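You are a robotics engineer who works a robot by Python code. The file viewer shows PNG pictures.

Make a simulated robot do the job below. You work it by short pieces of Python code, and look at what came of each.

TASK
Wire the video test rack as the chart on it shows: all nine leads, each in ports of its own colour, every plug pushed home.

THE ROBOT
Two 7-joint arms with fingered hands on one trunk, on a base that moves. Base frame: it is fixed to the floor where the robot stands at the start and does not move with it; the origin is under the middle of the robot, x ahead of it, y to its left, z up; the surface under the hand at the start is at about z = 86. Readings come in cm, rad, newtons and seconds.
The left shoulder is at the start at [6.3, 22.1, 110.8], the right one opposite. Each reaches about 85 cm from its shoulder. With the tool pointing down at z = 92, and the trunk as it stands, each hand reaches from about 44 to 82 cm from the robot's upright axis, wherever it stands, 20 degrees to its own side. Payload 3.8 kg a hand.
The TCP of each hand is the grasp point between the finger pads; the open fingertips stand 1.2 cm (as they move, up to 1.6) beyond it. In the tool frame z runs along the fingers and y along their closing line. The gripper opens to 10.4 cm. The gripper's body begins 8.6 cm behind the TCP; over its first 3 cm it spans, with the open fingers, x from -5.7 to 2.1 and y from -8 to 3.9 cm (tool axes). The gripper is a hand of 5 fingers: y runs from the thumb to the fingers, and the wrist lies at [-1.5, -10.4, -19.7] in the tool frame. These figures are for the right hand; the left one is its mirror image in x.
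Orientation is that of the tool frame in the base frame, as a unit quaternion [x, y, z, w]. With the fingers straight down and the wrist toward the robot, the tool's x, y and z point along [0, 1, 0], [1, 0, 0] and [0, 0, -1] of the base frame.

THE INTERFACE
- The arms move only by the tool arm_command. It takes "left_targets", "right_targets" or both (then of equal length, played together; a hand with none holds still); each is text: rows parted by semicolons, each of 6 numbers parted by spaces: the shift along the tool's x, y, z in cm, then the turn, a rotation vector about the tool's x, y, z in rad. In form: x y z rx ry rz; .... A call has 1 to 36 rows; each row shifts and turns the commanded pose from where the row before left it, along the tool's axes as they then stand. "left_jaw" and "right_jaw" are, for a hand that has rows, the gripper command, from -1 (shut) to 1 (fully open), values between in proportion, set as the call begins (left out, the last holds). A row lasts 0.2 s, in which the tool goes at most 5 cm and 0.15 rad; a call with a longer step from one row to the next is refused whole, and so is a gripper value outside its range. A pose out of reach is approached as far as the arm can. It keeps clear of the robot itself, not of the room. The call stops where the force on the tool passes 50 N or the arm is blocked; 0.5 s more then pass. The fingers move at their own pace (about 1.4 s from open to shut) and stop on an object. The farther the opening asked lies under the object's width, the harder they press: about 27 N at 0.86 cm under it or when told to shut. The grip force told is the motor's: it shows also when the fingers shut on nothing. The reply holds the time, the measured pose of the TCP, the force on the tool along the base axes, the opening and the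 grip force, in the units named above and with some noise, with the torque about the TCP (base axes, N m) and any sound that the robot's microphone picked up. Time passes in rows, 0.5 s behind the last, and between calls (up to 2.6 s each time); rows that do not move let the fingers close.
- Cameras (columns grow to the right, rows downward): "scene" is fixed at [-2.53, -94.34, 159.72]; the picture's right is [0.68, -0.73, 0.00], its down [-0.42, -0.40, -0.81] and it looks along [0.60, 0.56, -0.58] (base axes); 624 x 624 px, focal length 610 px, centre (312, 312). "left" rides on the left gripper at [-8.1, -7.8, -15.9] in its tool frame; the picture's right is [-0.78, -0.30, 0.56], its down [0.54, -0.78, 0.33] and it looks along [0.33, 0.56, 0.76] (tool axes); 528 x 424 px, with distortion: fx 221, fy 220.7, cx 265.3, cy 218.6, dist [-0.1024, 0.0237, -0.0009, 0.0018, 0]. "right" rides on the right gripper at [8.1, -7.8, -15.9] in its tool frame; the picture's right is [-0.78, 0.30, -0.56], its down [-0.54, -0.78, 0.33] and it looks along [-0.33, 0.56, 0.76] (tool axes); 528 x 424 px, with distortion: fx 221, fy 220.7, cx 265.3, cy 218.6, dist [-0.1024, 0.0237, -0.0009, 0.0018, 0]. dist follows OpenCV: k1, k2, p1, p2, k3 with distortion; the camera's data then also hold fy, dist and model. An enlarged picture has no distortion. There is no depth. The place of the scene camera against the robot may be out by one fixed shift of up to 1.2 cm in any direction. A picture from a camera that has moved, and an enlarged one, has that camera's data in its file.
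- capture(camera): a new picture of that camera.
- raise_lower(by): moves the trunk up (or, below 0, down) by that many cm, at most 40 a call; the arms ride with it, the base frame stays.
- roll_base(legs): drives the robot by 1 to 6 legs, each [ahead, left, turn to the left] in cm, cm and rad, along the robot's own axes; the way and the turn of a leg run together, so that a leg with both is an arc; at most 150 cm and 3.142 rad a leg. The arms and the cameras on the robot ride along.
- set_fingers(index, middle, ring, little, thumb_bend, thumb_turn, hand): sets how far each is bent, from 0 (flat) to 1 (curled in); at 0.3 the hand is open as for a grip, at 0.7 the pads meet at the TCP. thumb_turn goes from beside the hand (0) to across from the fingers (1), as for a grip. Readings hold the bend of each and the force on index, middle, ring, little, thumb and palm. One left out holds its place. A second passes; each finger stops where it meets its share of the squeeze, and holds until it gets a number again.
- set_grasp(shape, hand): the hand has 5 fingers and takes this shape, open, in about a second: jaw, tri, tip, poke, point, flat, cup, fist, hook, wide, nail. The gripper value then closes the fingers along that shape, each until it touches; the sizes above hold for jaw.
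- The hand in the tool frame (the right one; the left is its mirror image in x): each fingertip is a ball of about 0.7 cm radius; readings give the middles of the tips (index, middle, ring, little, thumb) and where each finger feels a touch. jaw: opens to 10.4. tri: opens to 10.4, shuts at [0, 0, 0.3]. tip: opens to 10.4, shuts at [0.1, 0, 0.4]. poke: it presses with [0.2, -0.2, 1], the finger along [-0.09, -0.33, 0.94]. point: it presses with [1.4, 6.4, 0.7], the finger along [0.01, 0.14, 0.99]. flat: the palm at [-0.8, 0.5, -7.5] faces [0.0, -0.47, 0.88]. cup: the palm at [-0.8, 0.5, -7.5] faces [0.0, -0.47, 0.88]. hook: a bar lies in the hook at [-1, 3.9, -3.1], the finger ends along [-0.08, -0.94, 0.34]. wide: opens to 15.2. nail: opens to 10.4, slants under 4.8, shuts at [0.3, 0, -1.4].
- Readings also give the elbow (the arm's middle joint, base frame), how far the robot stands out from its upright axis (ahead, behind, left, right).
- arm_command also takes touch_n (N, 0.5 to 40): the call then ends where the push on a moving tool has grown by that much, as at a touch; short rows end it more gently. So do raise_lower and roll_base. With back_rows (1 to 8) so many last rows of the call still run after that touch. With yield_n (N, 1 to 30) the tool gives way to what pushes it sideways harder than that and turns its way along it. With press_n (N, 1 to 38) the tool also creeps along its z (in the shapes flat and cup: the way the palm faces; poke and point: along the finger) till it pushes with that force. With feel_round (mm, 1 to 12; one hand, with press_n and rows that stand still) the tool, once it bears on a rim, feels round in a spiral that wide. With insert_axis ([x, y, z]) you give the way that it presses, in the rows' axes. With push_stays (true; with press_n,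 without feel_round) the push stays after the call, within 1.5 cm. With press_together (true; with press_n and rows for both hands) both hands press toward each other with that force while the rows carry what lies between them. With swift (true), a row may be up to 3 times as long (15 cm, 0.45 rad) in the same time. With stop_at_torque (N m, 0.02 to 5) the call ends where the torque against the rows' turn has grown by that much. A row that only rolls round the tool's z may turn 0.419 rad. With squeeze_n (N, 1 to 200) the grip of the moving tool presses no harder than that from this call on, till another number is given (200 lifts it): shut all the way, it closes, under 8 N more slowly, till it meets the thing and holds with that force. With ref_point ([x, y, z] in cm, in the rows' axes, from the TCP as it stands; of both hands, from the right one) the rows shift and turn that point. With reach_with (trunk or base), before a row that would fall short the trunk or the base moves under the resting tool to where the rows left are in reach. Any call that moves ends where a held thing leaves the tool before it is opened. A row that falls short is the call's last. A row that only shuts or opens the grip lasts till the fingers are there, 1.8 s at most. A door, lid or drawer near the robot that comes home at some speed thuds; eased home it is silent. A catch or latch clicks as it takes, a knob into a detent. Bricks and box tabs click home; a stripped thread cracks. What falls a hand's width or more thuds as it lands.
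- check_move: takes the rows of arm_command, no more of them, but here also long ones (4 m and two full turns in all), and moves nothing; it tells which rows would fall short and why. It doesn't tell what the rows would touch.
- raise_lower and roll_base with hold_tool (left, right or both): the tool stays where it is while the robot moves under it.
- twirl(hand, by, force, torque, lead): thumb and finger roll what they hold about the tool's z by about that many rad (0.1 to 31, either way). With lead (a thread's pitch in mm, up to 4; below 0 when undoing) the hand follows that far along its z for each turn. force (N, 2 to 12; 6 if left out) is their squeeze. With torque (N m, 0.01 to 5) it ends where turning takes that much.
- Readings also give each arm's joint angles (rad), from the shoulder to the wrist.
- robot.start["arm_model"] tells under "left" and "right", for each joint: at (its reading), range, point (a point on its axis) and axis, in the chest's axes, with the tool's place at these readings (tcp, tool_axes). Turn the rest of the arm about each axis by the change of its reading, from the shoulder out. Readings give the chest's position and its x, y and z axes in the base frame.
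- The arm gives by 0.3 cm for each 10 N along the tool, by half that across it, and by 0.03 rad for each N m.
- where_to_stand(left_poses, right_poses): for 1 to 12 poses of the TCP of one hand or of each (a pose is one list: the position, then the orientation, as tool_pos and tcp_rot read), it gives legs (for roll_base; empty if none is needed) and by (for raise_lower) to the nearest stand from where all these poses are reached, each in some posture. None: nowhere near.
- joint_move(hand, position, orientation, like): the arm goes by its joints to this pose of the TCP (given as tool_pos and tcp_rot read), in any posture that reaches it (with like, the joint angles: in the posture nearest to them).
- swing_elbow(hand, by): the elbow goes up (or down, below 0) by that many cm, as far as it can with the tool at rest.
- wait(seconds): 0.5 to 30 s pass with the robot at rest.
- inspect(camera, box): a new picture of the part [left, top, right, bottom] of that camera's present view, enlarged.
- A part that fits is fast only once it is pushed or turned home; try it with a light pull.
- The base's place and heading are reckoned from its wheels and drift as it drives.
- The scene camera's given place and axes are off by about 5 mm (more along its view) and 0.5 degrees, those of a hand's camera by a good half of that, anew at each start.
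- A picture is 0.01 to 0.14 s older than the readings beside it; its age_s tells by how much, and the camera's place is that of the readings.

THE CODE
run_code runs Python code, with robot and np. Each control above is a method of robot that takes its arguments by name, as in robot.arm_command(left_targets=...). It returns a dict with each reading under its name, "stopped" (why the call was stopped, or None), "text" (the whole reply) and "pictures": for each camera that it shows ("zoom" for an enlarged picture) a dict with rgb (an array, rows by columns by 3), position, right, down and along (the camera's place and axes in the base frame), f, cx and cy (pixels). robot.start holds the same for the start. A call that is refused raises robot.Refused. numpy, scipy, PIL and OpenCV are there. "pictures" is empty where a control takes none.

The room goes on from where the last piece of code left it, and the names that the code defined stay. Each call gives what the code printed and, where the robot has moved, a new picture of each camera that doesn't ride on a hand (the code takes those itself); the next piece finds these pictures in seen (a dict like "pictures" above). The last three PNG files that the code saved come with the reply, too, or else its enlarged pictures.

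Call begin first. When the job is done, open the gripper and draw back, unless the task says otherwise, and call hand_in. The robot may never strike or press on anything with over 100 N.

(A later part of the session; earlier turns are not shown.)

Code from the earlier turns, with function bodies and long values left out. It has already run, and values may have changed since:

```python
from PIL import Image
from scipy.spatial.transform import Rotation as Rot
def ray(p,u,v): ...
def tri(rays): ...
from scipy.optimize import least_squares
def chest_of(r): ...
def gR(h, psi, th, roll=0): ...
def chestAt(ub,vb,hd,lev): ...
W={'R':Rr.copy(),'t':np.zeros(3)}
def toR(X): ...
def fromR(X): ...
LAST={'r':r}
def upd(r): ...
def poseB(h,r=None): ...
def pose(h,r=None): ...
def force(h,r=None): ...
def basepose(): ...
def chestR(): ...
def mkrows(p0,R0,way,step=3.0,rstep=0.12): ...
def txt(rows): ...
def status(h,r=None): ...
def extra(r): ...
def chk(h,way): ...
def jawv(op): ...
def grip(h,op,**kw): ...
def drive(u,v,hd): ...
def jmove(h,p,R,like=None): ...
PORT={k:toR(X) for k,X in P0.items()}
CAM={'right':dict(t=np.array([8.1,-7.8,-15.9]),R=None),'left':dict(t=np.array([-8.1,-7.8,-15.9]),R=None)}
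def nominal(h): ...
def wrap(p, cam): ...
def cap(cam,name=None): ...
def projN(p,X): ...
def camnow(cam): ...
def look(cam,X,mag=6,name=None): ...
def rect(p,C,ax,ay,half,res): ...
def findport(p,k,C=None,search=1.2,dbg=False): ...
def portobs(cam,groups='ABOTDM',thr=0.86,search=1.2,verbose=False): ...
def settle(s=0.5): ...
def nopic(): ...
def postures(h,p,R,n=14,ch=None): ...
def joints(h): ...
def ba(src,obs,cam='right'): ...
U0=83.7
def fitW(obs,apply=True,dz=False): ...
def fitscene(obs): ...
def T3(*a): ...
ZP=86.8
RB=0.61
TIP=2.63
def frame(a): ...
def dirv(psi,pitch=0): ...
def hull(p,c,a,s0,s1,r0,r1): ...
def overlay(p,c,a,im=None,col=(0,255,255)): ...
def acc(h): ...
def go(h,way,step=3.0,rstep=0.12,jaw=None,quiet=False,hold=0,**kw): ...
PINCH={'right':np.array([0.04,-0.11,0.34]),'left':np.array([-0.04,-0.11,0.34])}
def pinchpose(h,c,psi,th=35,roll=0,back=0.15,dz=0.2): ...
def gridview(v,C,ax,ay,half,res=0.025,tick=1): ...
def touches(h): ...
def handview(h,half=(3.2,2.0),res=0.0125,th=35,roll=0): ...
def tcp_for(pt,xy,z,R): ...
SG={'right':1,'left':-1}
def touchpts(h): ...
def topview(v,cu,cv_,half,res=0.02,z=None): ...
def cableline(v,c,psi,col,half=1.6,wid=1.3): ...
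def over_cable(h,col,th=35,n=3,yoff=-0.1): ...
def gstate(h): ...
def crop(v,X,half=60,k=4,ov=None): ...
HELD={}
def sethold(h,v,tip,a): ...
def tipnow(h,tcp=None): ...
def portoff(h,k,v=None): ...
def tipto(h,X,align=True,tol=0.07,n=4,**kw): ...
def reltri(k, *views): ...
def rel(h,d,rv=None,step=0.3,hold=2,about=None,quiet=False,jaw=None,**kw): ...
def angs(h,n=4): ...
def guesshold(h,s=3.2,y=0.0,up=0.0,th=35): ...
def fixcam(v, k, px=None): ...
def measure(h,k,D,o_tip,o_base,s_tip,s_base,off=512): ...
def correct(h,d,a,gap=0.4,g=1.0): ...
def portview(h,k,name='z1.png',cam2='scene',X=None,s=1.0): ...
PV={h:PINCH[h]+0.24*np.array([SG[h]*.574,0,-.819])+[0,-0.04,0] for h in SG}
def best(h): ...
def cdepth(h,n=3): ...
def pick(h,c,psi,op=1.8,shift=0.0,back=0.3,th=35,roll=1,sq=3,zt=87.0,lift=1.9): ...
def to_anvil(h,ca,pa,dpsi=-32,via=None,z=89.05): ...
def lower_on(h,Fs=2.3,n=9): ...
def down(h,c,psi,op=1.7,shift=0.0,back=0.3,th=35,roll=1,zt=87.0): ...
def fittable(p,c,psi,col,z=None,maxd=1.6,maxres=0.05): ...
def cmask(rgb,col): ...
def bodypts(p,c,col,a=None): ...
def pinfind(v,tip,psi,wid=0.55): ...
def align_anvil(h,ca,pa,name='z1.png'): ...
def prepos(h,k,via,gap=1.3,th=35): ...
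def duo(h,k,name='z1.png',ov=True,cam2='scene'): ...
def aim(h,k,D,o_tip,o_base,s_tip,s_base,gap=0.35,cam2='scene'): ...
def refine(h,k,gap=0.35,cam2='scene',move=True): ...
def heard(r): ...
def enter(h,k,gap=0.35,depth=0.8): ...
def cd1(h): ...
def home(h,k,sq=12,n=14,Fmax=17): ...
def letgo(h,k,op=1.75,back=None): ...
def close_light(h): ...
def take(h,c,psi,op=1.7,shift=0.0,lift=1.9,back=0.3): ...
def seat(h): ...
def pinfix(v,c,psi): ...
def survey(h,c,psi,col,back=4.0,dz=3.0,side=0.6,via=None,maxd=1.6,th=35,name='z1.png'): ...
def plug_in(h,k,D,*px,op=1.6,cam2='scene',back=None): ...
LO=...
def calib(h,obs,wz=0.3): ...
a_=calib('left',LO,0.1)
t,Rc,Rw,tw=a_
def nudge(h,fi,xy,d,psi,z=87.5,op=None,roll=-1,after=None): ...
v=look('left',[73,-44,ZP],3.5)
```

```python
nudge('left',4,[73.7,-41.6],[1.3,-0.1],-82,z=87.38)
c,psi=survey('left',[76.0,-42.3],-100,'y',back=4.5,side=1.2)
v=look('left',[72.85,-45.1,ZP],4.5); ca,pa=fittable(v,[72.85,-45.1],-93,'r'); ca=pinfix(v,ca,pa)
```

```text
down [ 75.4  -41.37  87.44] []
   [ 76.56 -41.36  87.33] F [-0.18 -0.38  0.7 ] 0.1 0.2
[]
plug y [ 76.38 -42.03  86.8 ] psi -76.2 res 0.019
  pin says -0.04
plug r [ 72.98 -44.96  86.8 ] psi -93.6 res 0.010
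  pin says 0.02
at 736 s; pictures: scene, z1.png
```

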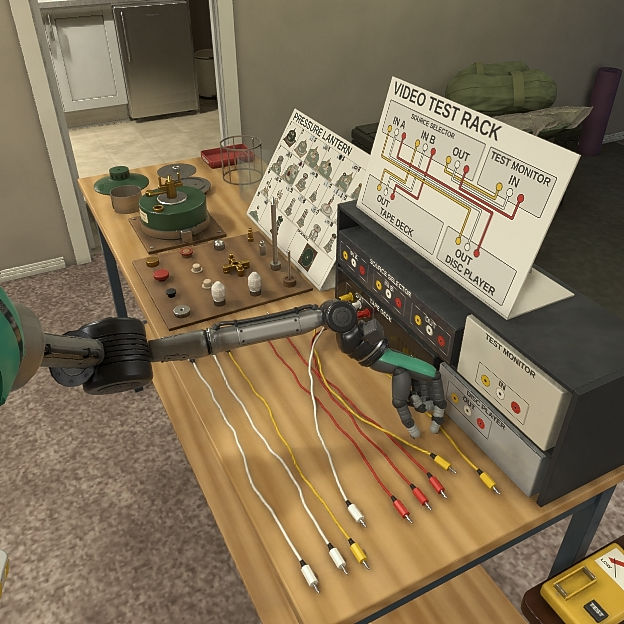

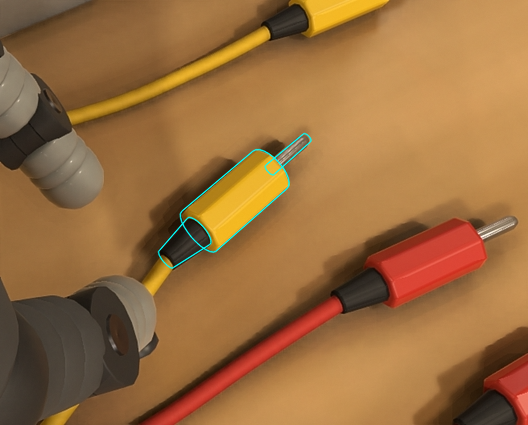

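```python
cy,py=c,psi
take('left',ca,pa,op=1.6,lift=0.8)
def putdown(h,xy,psi,via=None,zc=88.1):
    p,R=pinchpose(h,[xy[0],xy[1],ZP],psi,35,SG[h],back=0.3); p[2]=zc
    r=go(h,(via or [])+[(p,R)],step=0.6,rstep=0.05,hold=2,quiet=True)
    if r['stopped']: raise RuntimeError('stopped')
    p[2]=87.2; go(h,[(p,R)],step=0.25,touch_n=2,hold=1,quiet=True); grip(h,1.7); settle(0.6); rel(h,[0,0,3],step=0.6,quiet=True)
putdown('left',[72.4,-40.5],-95)
r=go('left',[([73,-35,91.5],gR('left',-85,35))],hold=3,quiet=True)
v=look('left',[74,-41,ZP],3.5); Image.fromarray(topview(v,74,-42,(6,6),0.02)).save('z1.png')
```

```text
down z 87.20 [ 0.45 -0.37  2.5 ] [1.9, 0.0, 0.1, 0.0, 0.8, 0.0]
 close 0.7 [-0.95 -0.02  2.4 ] op 1.12 gf 3.2 f [1.5, 0.0, 0.0, 0.1, 3.6, 0.1] tips [-0.17  1.15  0.31] [-0.08 -1.29  0.34] dist 2.44 ang [21, 76] 0.588105
 held op 1.12 gf 3.3 f [1.6, 0.0, 0.1, 0.1, 1.7, 0.0] tips [-0.17  1.15  0.31] [-0.08 -1.29  0.34] dist 2.44 ang [28, 12] 0.39641
at 754 s; pictures: scene, z2.png, z1.png
```

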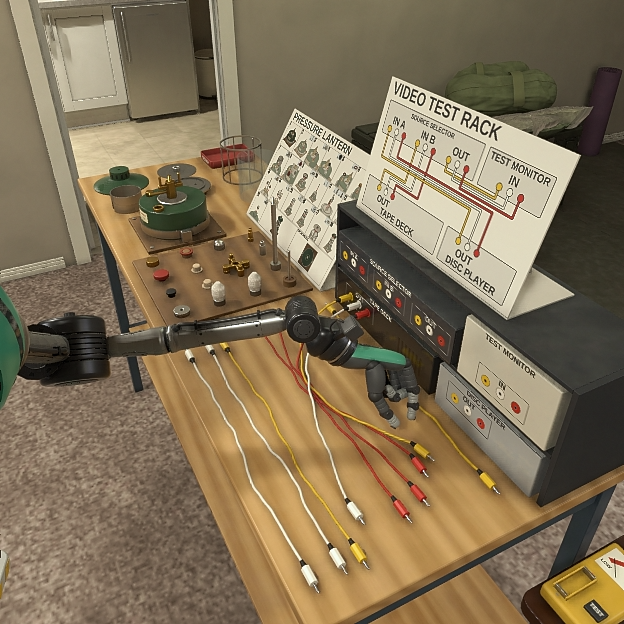

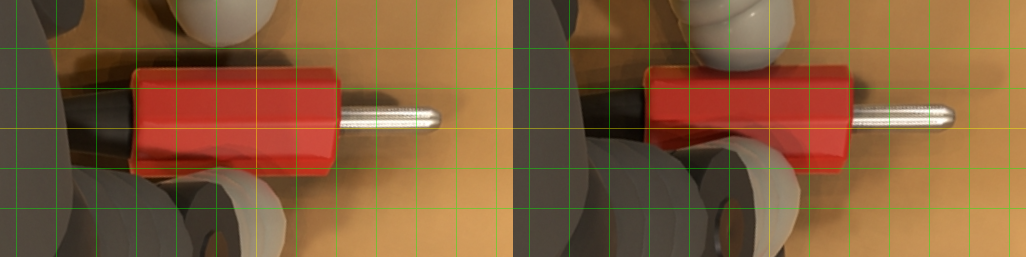

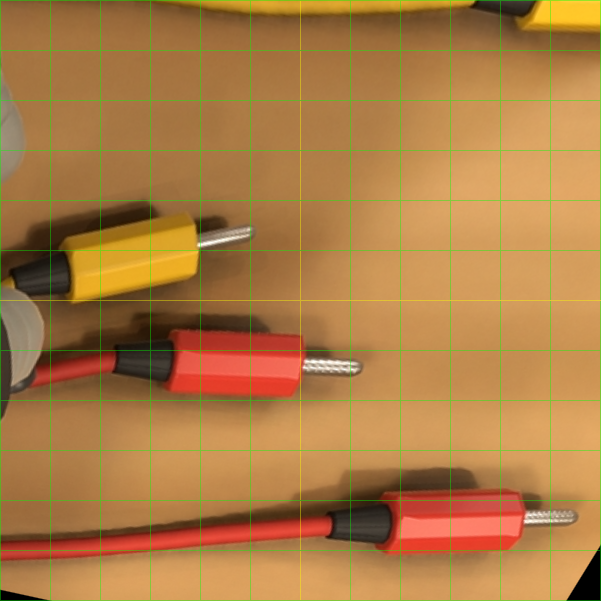

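```python
nudge('left',4,[74.35,-40.5],[2.2,0.3],-65,z=87.38)
r=go('left',[([73.5,-34,91],gR('left',-70,35))],hold=3,quiet=True)
v=look('left',[74,-39.5,ZP],3.5); Image.fromarray(topview(v,74,-40,(6,6),0.02)).save('z1.png')
```

```text
down [ 75.51 -39.69  87.29] []
   [ 77.93 -39.36  87.37] F [-0.14 -0.79  0.2 ] 0.0 0.0
[]
at 762 s; pictures: scene, z1.png
```

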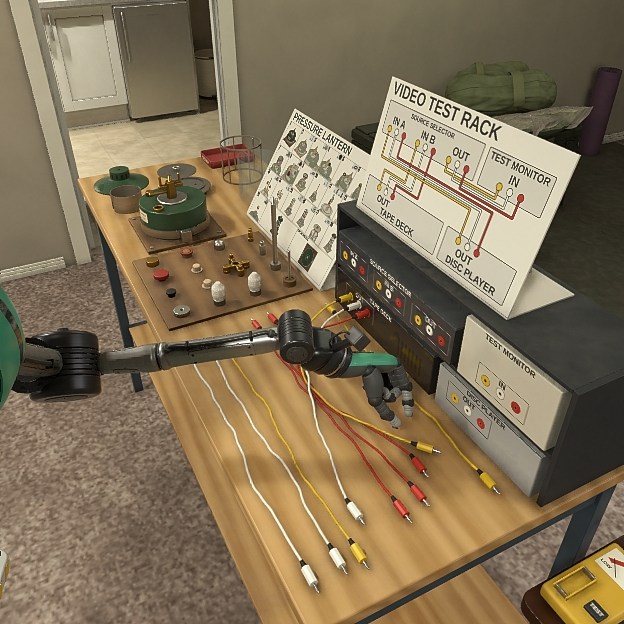

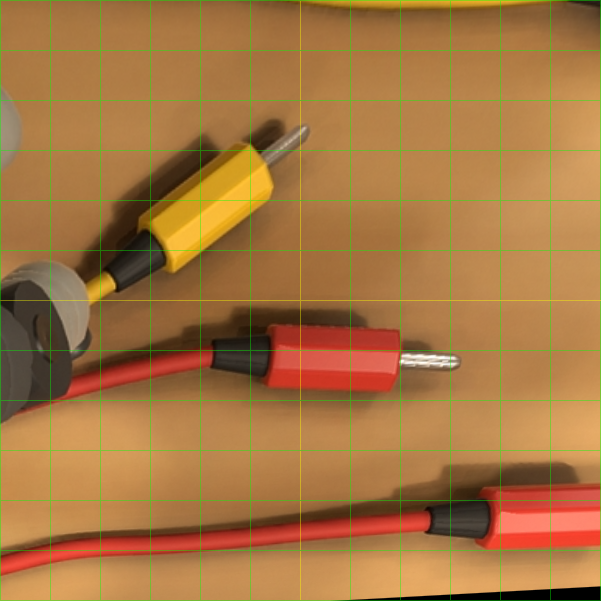

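```python
ca,pa=fittable(v,[72.85,-40.6],-93,'r'); ca=pinfix(v,ca,pa)
c,psi=survey('left',[75.85,-38.1],-51,'y',side=1.0)
take('left',c,psi)
to_anvil('left',ca,pa,dpsi=-28); align_anvil('left',ca,pa); seat('left')
```

```text
plug r [ 72.84 -40.58  86.8 ] psi -92.8 res 0.020
  pin says 0.01
plug y [ 75.9  -38.05  86.8 ] psi -52.9 res 0.037
  pin says 0.02
 down z 87.17 [-0.06  1.36  0.  ] [0.5, 0.0, 0.1, 0.0, 0.1, 0.0]
 close 0.7 [-0.99  0.39  2.1 ] op 1.02 gf 3.2 f [2.7, 0.1, 0.0, 0.0, 2.8, 0.1] tips [-0.07  1.1   0.4 ] [-0.12 -1.35  0.38] dist 2.45 ang [42, 28] 0.6053424999999999
 held op 0.99 gf 3.4 f [1.9, 0.0, 0.0, 0.0, 2.2, 0.0] tips [-0.07  1.1   0.4 ] [ 0.16 -1.21  0.34] dist 2.32 ang [19, 0] 0.4347525
 over anvil [ 0.01 -0.06 -0.15] op 0.99 gf 2.7 f [2.2, 0.0, 0.0, 0.0, 2.3, 0.0] tips [-0.07  1.1   0.4 ] [-0.14 -1.16  0.32] dist 2.26 ang [9, 27]
 anvil off [ 0.27 -0.14  0.  ]
 anvil off [0.05 0.03 0.  ]
 on anvil i 4 z 88.19 [-0.15 -0.16  2.4 ] op 1.05 gf 3.0 f [3.0, 0.0, 0.0, 0.1, 2.7, 0.0] tips [-0.07  1.1   0.4 ] [-0.08 -1.23  0.21] dist 2.34 ang [16, 17]
   [ 0.29 -0.21  4.2 ] 3.5 0.3695183333333333
   [0.52 0.93 3.5 ] 3.5 0.3846616666666666
   [ 0.9  -0.42  3.1 ] 3.6 0.334145
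   [1.42 0.19 3.4 ] 3.7 0.3206233333333333
   [ 1.06 -0.89  2.8 ] 3.6 0.3292333333333333
   [ 0.42 -0.28  4.8 ] 3.6 0.452935
   [-0.34 -0.23  4.2 ] 2.8 0.39227999999999996
   [-0.95 -0.02  5.7 ] 2.9 0.44023
 seated op 0.93 gf 3.1 f [2.5, 0.0, 0.0, 0.1, 2.4, 0.0] tips [-0.1   1.1   0.43] [-0.05 -1.24  0.28] dist 2.35 ang [0, 9] 0.27378166666666665
at 815 s; pictures: scene, z2.png, z1.png, z3.png
```

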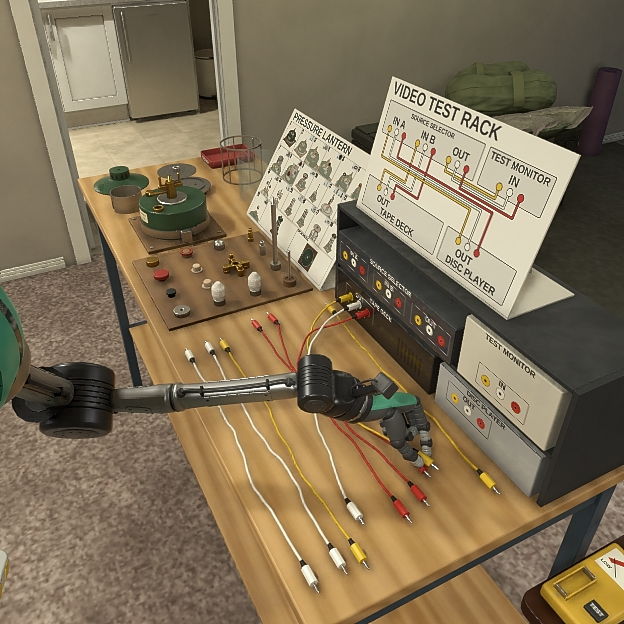

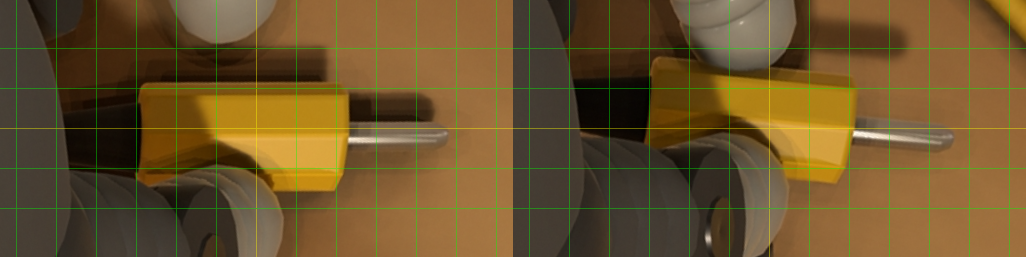

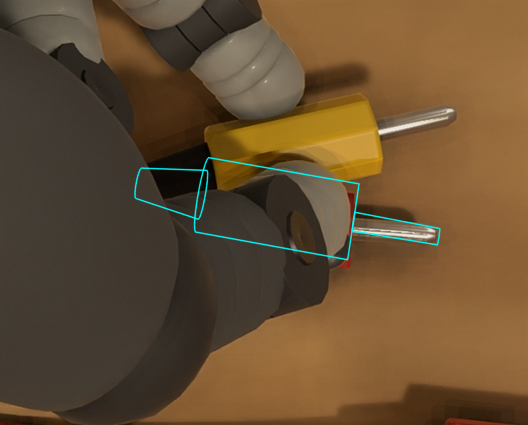

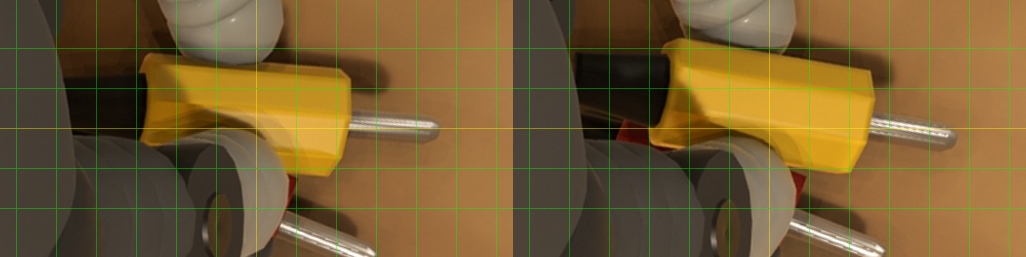

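```python
def side(h,cam2='scene',half=100,k=2.5):
    p,R=acc(h); X=p+R@(PV[h]+0.6*np.array([SG[h]*.819,0,.574])); v=look(cam2,X,6); return crop(v,X,half,k) if False else crop(v,X,128,2)
ims=[side('left')['rgb']]; hv=[handview('left',half=(3.2,1.6))]
rel('left',[0,1.5,2.5],step=0.5); print(gstate('left'))
ims.append(side('left')['rgb']); hv.append(handview('left',half=(3.2,1.6)))
Image.fromarray(np.hstack(ims)).save('z1.png'); Image.fromarray(np.hstack(hv)).save('z2.png')
```

```text
[ 73.28 -39.07  91.04] F [-0.01 -0.85  0.  ] 2.4 2.5
op 0.93 gf 3.3 f [2.4, 0.0, 0.0, 0.0, 2.5, 0.1] tips [-0.1   1.1   0.43] [-0.05 -1.24  0.28] dist 2.35 ang [4, 6]
at 816 s; pictures: scene, z1.png, z2.png
```

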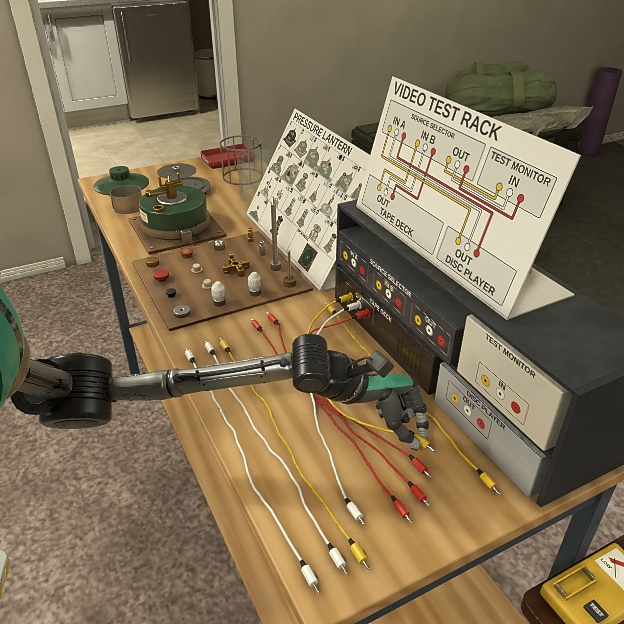

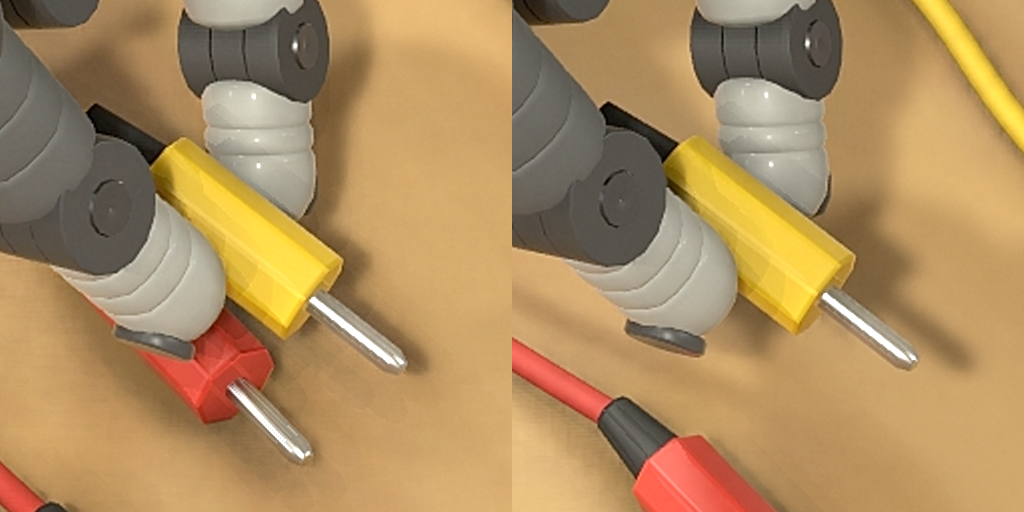

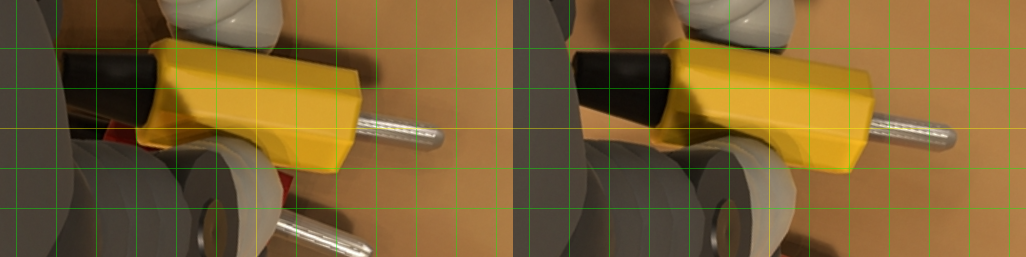

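```python
def hvray(h,px,half=(3.2,1.6),res=0.0125,th=35):
    p,R=acc(h); t=np.radians(th); a=R@np.array([SG[h]*np.cos(t),0,np.sin(t)]); C=p+R@PINCH[h]+0.5*a
    X=C+(px[0]*res-half[0])*(-a*SG[h])+(px[1]*res-half[1])*(-R[:,1]); o=p+R@CAM[h]['t']; d=X-o; return o,d/np.linalg.norm(d)
def inhand(h,c2,hv_tip,hv_base,s_tip,s_base):
    r1=hvray(h,hv_tip); r2=ray(c2,*s_tip); tip,e=tri([r1,r2])
    a=np.cross(np.cross(r1[1],hvray(h,hv_base)[1]),np.cross(r2[1],ray(c2,*s_base)[1])); a/=np.linalg.norm(a); p,R=acc(h); a*=np.sign(a@(tip-p))
    aT=R.T@a; tT=R.T@(tip-p); HELD[h]=(tT,aT); up=np.cross(aT,[0,1,0])*SG[h]*-1; up/=np.linalg.norm(up)
    s=(tT-PINCH[h])@aT; off=tT-s*aT-PINCH[h]
    print('miss %.2f'%e[0],'theta in hand %.1f'%np.degrees(np.arctan2(aT[2],SG[h]*aT[0])),'yaw %.1f'%np.degrees(np.arcsin(aT[1])),'tip s %.2f'%s,'offset at pinch',off,'tip',tT)
c2=side('left')
inhand('left',c2,(442,138),(160,88),(404,365),(316,296))
nopic()
```

```text
miss 0.06 theta in hand 46.2 yaw -4.7 tip s 2.81 offset at pinch [-0.3   0.11 -0.27] tip [-2.27 -0.23  2.09]
at 816 s; pictures: none.png
```

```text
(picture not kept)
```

```python
def Rins(h,psi=0):
    R=gR(h,psi,35); a=R@HELD[h][1]; d=dirv(psi); ax=np.cross(a,d); ang=np.arcsin(np.linalg.norm(ax))
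    return Rot.from_rotvec(ax/(np.linalg.norm(ax)+1e-9)*ang).as_matrix()@R
r=go('left',[([73,-35,96],Rins('left',-50)),([73,-27,100],Rins('left',-25))],step=0.8,rstep=0.05,hold=2); print(gstate('left'))
s1_=look('scene',[70,-18,90],2.2)
r=go('left',[([75,-17,100.5],Rins('left',-5))],step=0.8,rstep=0.05,hold=2); print(gstate('left')); joints('left')
s2_=look('scene',[70,-18,90],2.2); Image.fromarray(np.hstack([s1_['rgb'],s2_['rgb']])).save('z1.png')
Image.fromarray(handview('left',half=(3.2,1.6))).save('z2.png')
```

```text
left p [ 73.05 -27.08 100.05] F [ 0.24 -0.66  0.  ] op 0.93 gf 2.7 stop None err [ 0.05 -0.08  0.05] 0.26
op 0.93 gf 2.7 f [2.5, 0.1, 0.1, 0.0, 2.5, 0.1] tips [-0.1   1.1   0.43] [-0.05 -1.24  0.28] dist 2.35 ang [-8, 4]
left p [ 74.93 -16.88 100.53] F [-1.26 -0.03  0.1 ] op 0.93 gf 2.8 stop None err [-0.07  0.12  0.03] 0.33
op 0.93 gf 2.8 f [2.6, 0.0, 0.0, 0.1, 2.4, 0.1] tips [-0.1   1.1   0.43] [-0.05 -1.24  0.28] dist 2.35 ang [-4, -1]
   q [ 0.29  0.43  0.23  1.75 -0.39 -1.45  1.9 ] elbow [ 29.93 -22.05 100.39] chest z 125.22
at 824 s; pictures: scene, z1.png, z2.png
```

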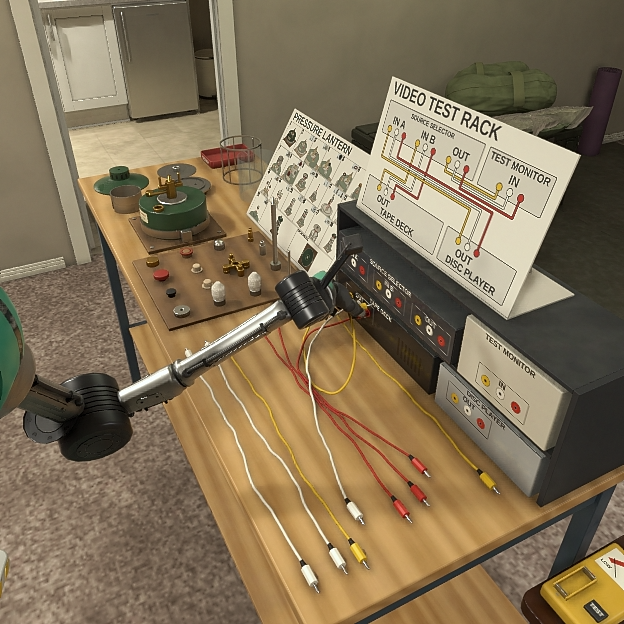

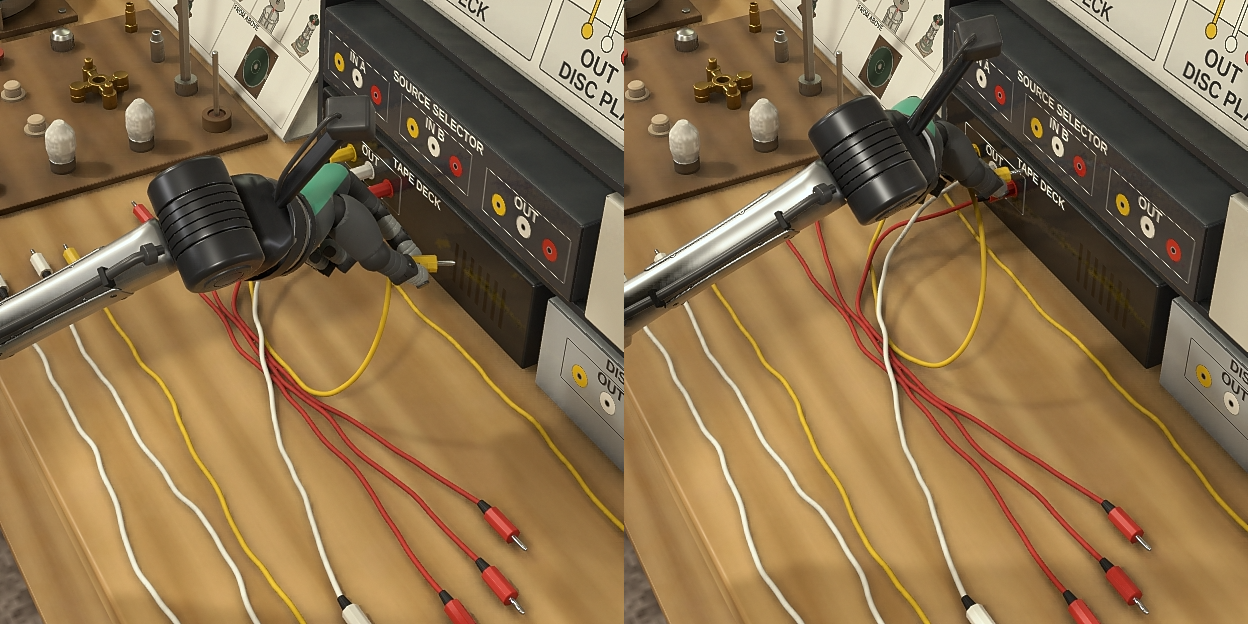

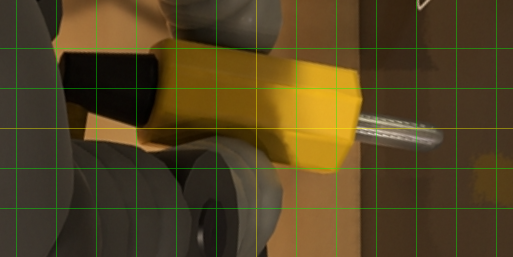

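```python
def prepos2(h,k,via=(),gap=1.3):
    R=Rins(h); p=PORT[k]-[gap,0,0]-R@HELD[h][0]
    r=go(h,list(via)+[(p-[1.5,0,-0.3],R),(p,R)],step=0.7,rstep=0.05,hold=3); print(gstate(h))
    if r['stopped']: raise RuntimeError('stopped')
prepos2('left','By'); joints('left')
D=duo('left','By')
```

```text
left p [ 79.52 -10.45  99.15] F [-0.24 -0.51 -0.2 ] op 0.93 gf 3.1 stop None err [0.21 0.08 0.17] 0.58
op 0.93 gf 3.1 f [2.5, 0.0, 0.0, 0.0, 2.6, 0.0] tips [-0.1   1.1   0.43] [-0.05 -1.24  0.28] dist 2.35 ang [-7, 5]
   q [ 0.43  0.49  0.25  1.45 -0.41 -1.31  1.95] elbow [ 33.46 -21.43 102.6 ] chest z 125.2
at 828 s; pictures: scene, z1.png
```

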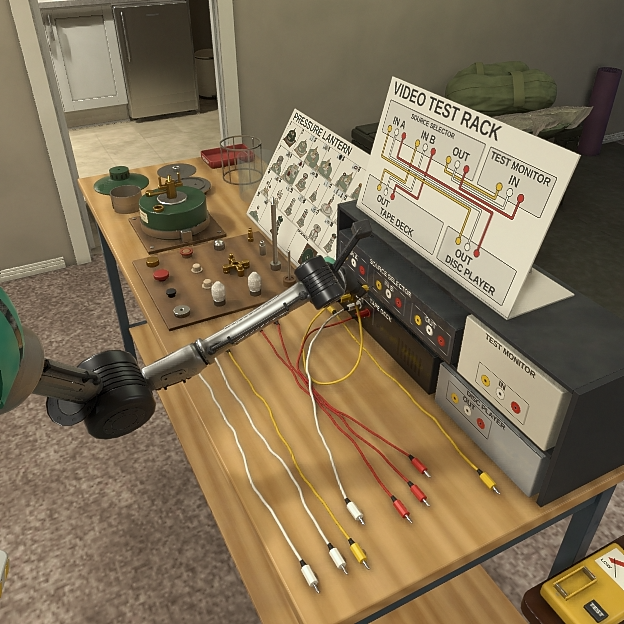

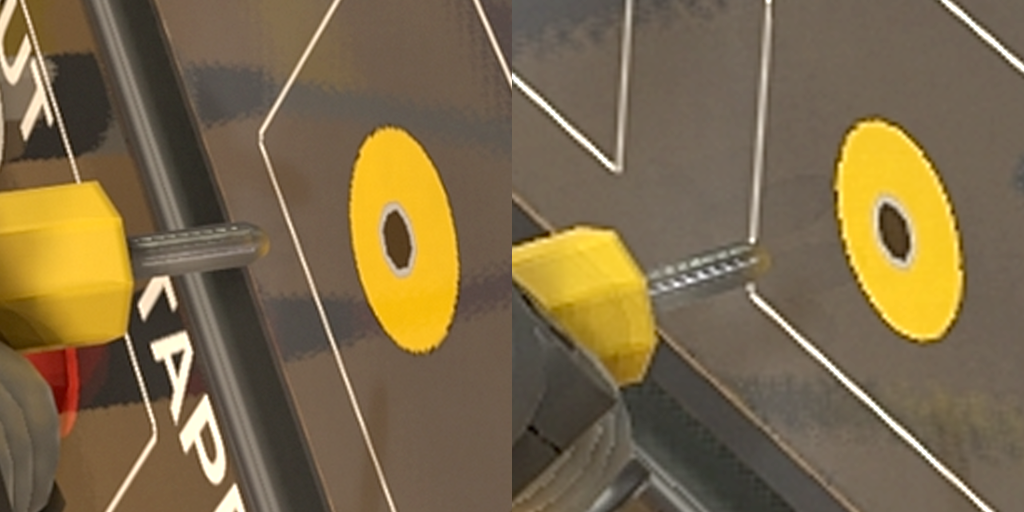

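```python
plug_in('left','By',D,(271,243),(131,258),(773,259),(651,291),op=1.75)
```

```text
tip-hole [-1.08  0.09  0.01] miss 0.00 yaw 0.9 pitch -2.7 camfix [-0.1  -0.05 -0.08] [ 0. -0.  0.]
in tool (array([-2.29, -0.18,  2.23]), array([-0.65, -0.07,  0.75]))
   [ 79.9  -10.68  98.96] F [-0.3  -0.64  0.5 ] 2.5 2.5
refined tip-hole [-0.61 -0.07 -0.02] miss 0.00 match [0.75 0.95]
  depth -0.15 [ 0.58  0.74 -0.6 ] 2.6 2.6
  depth 0.05 [-0.21 -0.61  0.1 ] 2.5 2.5
  depth 0.25 [-0.03 -0.22  0.8 ] 2.5 2.5
  depth 0.45 [-1.11  0.13 -0.5 ] 2.5 2.9
  depth 0.65 [-1.8  -0.33 -0.6 ] 5.4 5.8
  depth 0.80 [-4.39 -0.2  -0.5 ] 5.5 5.9
op 1.04 gf 5.7 f [5.5, 0.1, 0.0, 0.1, 5.9, 0.0] tips [-0.1   1.1   0.43] [ 0.   -1.05  0.21] dist 2.16 ang [-6, 15] 0.22071000000000002
   [-5.65 -0.54 -0.4 ] 11.1 11.8 0.21
   [-4.55 -0.36  0.  ] 10.2 11.0 0.13
   [-6.42 -1.35  0.4 ] 10.0 11.5 0.22
   [-8.41 -1.74 -0.2 ] 10.3 12.3 0.23
   [-10.17  -0.68   0.  ] 11.1 12.2 0.26
   [-10.7   -0.97   0.5 ] 11.2 12.2 0.26
   [-12.99  -2.01  -0.5 ] 10.8 12.9 0.29
  ! ['heard: snap']
   [-9.4  -1.04  0.5 ] 11.3 12.2 0.25
 open [ 0.03 -0.09 -0.8 ] [0.1, 0.1, 0.0, 0.0, 0.1, 0.0]
at 861 s; pictures: scene, z1.png, z2.png, z3.png
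```

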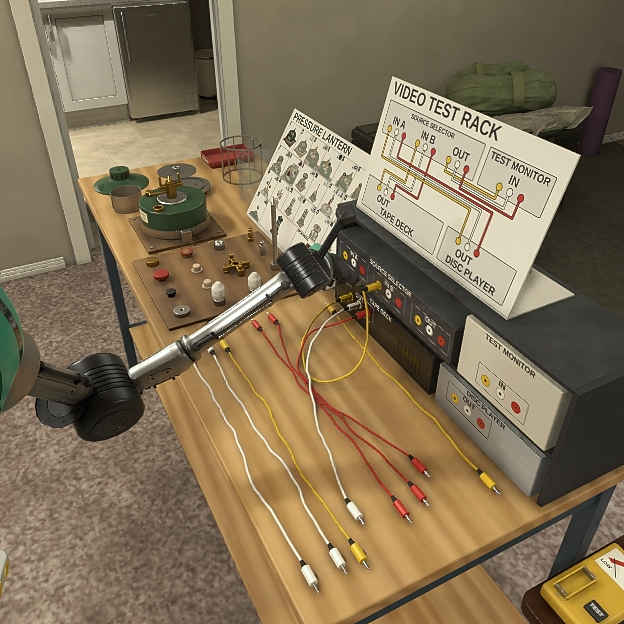

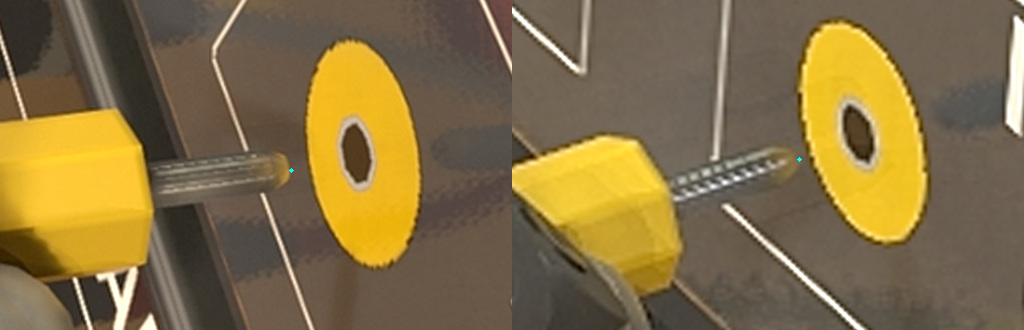

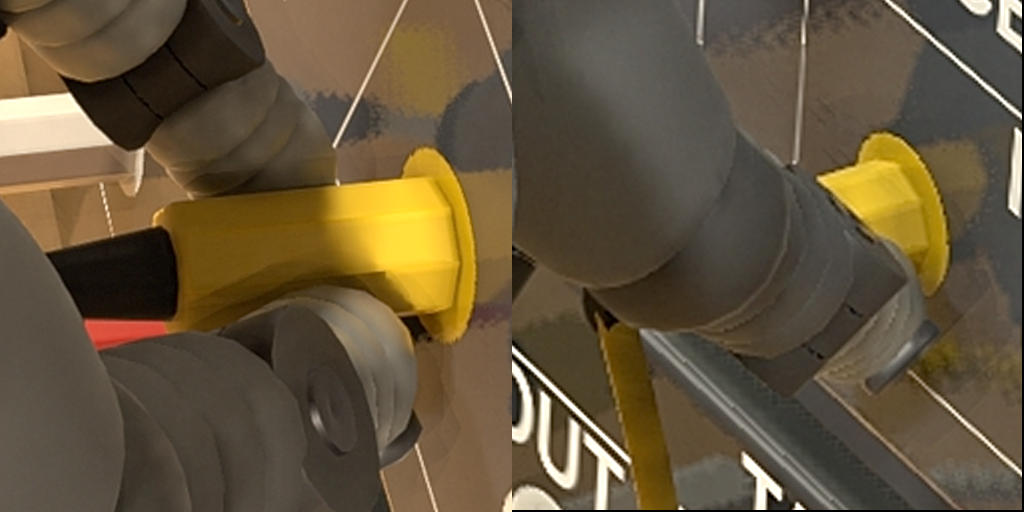

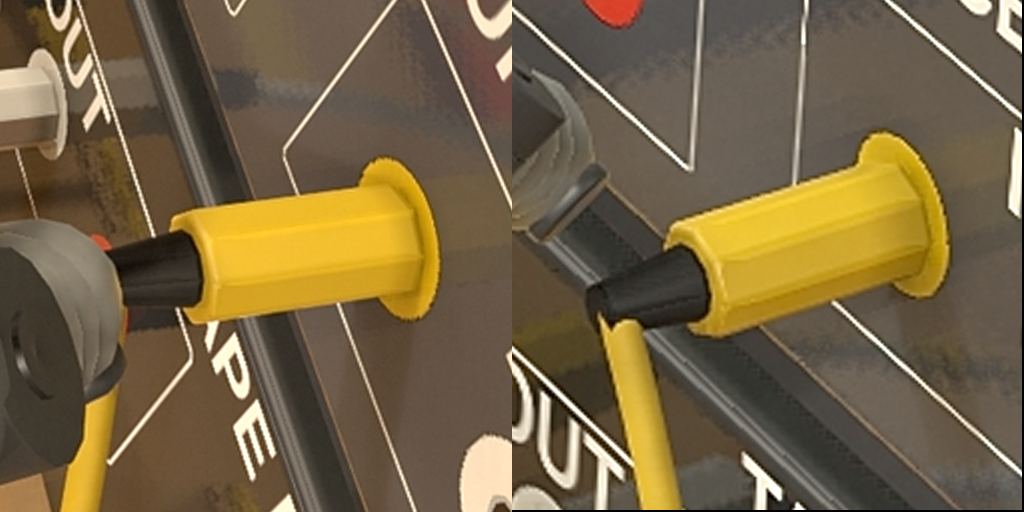

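```python
r=go('left',[([72,-20,102],gR('left',-30,35)),([71,-35,93],gR('left',-80,35))],hold=3,quiet=True)
v=look('left',[72.85,-40.6,ZP],4.5); ca,pa=fittable(v,[72.85,-40.6],-93,'r'); ca=pinfix(v,ca,pa)
c,psi=survey('left',[59.9,-43.7],-90,'w',via=[([62,-38,93],gR('left',-88,35))],side=0.9)
take('left',c,psi)
to_anvil('left',ca,pa,dpsi=-28,via=[([66,-41,90.3],gR('left',-75,35))]); align_anvil('left',ca,pa); seat('left')
```

```text
plug r [ 72.76 -40.78  86.8 ] psi -86.1 res 0.013
  pin says 0.02
plug w [ 59.96 -43.58  86.8 ] psi -88.5 res 0.017
  pin says -0.17
  ! ["stopped in row 7 (left hand): the force on the tool changed by as much as was asked; the commanded pose now lies on the row's line, as far along as the tool got"]
 down z 87.08 [-0.28 -0.42  2.  ] [0.2, 0.1, 0.0, 0.0, 1.2, 0.0]
 close 0.7 [-0.4  -0.36  1.3 ] op 0.85 gf 2.3 f [2.7, 0.1, 0.0, 0.0, 2.9, 0.1] tips [-0.14  1.16  0.36] [-0.05 -1.14  0.3 ] dist 2.30 ang [15, 40] 0.43309
 held op 0.84 gf 2.8 f [2.4, 0.1, 0.0, 0.0, 2.3, 0.0] tips [-0.14  1.16  0.36] [-0.03 -1.25  0.3 ] dist 2.41 ang [24, 22] 0.47895750000000004
 over anvil [ 0.05 -0.01  0.11] op 0.83 gf 2.8 f [2.2, 0.0, 0.0, 0.1, 2.2, 0.0] tips [-0.14  1.16  0.36] [-0.12 -1.2   0.29] dist 2.36 ang [18, 24]
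 anvil off [0.08 0.2  0.  ]
 anvil off [-0.04  0.    0.  ]
 on anvil i 4 z 88.44 [-0.35  1.57  3.4 ] op 0.81 gf 2.5 f [3.8, 0.0, 0.1, 0.0, 3.5, 0.0] tips [-0.14  1.16  0.36] [-0.08 -1.21  0.34] dist 2.37 ang [15, 21]
   [0.23 0.83 3.9 ] 3.9 0.4253433333333333
   [0.79 0.18 4.6 ] 4.2 0.383285
   [1.7  0.29 5.4 ] 4.2 0.34258
   [0.82 0.08 6.1 ] 4.9 0.26528833333333335
 seated op 1.00 gf 2.6 f [1.1, 0.0, 0.0, 0.0, 1.2, 0.0] tips [-0.14  1.16  0.36] [-0.02 -1.28  0.26] dist 2.44 ang [29, 13] 0.46016833333333335
Traceback (most recent call last):
  File "code103", line 6, in <module>
    to_anvil('left',ca,pa,dpsi=-28,via=[([66,-41,90.3],gR('left',-75,35))]); align_anvil('left',ca,pa); seat('left')
                                                                                                        ~~~~^^^^^^^^
  File "code84", line 25, in seat
    if cd is None or abs(cd-0.2)>0.15: raise RuntimeError('not seated')
                                       ^^^^^^^^^^^^^^^^^^^^^^^^^^^^^^^^
RuntimeError: not seated
at 906 s; pictures: scene, z2.png, z1.png, z3.png
```

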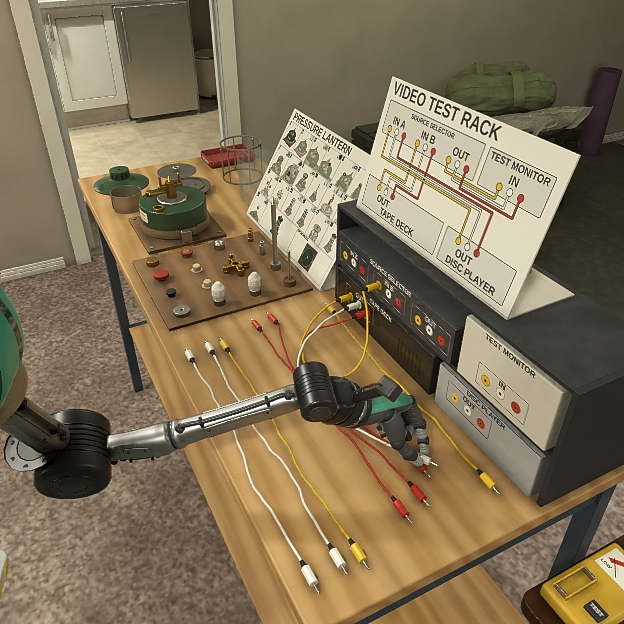

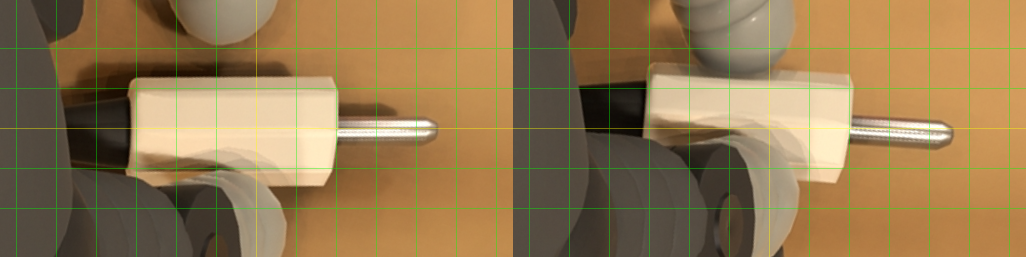

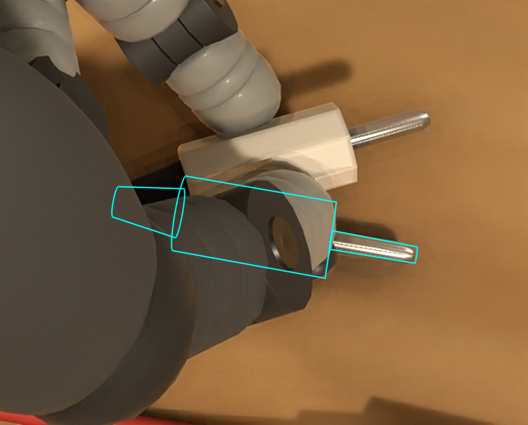

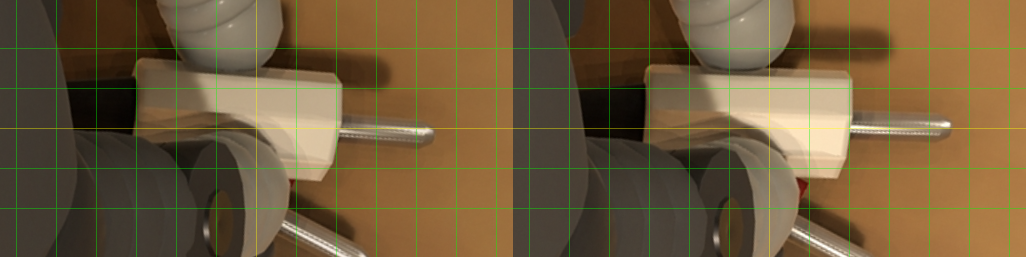

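```python
import inspect as _insp, types
names=[n for n,f in globals().items() if isinstance(f,types.FunctionType) and f.__module__==globals().get('__name__')]
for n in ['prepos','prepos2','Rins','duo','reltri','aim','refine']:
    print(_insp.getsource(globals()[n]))
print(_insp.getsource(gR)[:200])
print('PINCH',PINCH,'PV',PV,'SG',SG,'TIP',TIP,'RB',RB,'ZP',ZP,'HELD',HELD, 'ca',ca,'pa',pa)
h='left'
print(best(h)[0],gstate(h))
v=look(h,np.array(ca)+[0,0,1],6); Image.fromarray(overlay(v,ca,dirv(pa))).save('z1.png')
Image.fromarray(handview(h,half=(3.2,1.6))).save('z2.png')
s=cap('scene','z3.png')
```

```text
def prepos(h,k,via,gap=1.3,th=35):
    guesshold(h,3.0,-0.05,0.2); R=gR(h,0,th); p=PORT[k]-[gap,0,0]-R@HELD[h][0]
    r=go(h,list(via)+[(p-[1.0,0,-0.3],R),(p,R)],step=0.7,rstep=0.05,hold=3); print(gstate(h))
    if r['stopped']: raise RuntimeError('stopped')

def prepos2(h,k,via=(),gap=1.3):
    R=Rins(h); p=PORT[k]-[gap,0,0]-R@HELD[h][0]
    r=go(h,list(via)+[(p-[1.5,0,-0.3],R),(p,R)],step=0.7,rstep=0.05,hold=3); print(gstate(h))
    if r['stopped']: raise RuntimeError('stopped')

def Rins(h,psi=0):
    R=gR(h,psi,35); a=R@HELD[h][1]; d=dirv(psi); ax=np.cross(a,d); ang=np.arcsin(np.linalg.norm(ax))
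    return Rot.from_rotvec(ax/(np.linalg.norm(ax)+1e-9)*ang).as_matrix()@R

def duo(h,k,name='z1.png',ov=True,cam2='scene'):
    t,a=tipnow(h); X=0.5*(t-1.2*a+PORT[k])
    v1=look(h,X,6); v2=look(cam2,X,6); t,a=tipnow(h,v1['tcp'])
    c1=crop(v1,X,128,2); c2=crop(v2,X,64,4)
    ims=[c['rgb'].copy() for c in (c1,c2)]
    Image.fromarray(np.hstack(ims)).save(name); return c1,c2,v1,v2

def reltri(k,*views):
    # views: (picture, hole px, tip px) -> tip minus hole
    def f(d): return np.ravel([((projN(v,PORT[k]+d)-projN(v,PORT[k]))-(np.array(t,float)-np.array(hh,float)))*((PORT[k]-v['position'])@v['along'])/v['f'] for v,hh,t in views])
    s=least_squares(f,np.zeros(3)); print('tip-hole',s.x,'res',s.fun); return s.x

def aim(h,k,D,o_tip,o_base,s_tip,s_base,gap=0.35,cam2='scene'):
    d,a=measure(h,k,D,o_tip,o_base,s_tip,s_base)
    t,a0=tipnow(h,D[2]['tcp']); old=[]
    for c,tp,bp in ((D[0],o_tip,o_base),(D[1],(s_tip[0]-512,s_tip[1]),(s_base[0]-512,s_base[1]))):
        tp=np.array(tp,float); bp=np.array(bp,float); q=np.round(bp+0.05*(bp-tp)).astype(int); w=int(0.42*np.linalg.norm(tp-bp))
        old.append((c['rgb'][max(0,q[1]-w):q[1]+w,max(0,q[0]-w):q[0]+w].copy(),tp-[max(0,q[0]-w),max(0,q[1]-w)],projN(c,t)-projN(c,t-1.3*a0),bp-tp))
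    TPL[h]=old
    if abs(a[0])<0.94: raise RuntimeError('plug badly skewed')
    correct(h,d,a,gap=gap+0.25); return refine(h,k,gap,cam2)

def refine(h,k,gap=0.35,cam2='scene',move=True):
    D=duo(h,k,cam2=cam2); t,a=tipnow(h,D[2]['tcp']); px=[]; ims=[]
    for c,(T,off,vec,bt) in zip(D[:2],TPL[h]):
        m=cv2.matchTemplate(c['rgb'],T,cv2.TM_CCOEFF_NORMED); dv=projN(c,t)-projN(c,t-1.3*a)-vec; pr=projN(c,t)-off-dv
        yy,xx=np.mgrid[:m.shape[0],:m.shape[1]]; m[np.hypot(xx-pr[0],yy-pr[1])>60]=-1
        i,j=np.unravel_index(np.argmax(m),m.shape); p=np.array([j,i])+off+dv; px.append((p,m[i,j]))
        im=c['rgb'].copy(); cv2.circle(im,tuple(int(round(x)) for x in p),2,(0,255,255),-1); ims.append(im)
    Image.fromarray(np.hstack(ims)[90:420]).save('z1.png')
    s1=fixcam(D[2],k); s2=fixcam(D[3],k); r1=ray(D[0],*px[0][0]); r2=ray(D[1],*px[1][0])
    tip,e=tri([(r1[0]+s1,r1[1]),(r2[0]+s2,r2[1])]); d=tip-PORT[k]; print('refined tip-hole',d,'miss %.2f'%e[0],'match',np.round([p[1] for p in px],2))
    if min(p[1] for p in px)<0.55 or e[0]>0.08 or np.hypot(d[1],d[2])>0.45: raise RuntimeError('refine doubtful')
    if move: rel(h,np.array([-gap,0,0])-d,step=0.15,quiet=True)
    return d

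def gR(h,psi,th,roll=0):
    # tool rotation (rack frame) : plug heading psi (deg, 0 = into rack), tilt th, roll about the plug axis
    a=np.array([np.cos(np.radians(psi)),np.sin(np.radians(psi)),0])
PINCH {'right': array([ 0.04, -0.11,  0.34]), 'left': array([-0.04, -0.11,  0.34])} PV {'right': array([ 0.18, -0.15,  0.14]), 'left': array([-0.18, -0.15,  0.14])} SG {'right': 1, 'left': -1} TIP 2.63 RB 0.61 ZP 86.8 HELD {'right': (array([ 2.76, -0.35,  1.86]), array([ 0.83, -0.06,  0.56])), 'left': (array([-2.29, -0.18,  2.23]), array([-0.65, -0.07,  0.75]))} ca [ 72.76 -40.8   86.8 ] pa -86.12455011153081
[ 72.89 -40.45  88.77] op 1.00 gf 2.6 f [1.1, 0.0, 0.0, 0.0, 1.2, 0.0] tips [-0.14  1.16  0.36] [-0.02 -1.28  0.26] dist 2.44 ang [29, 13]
at 906 s; pictures: z1.png, z2.png, z3.png
```

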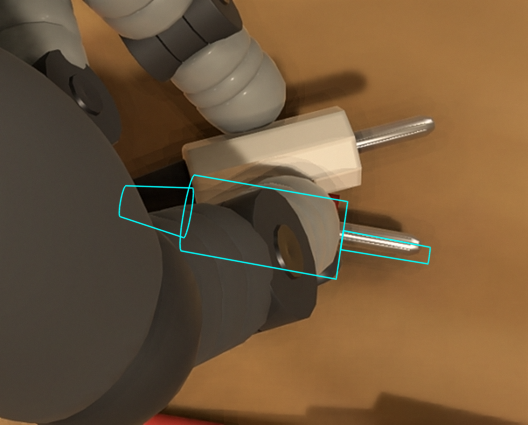

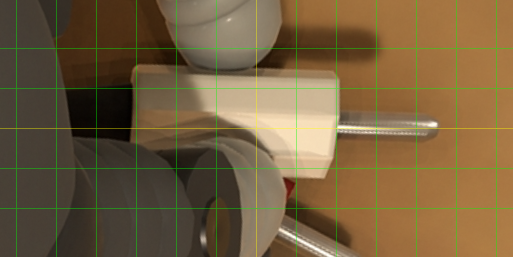

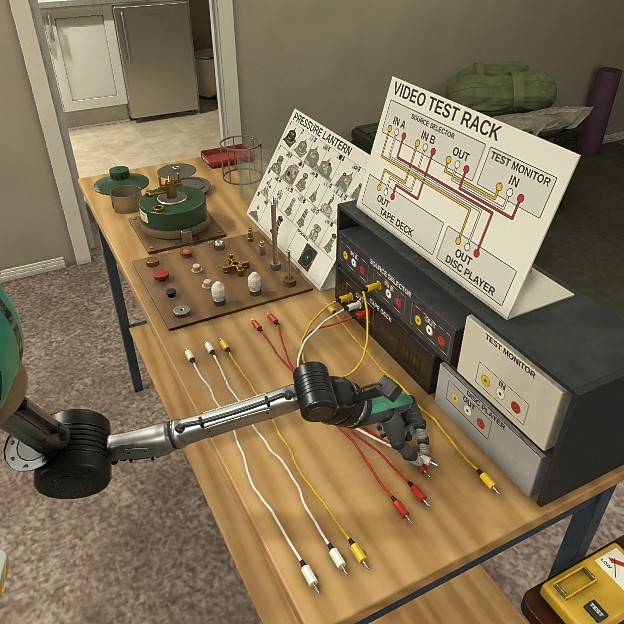

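```python
h='left'
rel(h,[0,0,0.35],quiet=True)
align_anvil(h,ca,pa)
print(best(h)[0],gstate(h),cdepth(h,2))
```

```text
anvil off [-0.03  0.06  0.  ]
[ 72.93 -40.45  89.12] op 0.78 gf 2.4 f [2.1, 0.1, 0.0, 0.0, 2.1, 0.1] tips [-0.14  1.16  0.36] [-0.2  -1.16  0.28] dist 2.32 ang [28, 26] 0.41950999999999994
at 909 s; pictures: scene, z1.png
```

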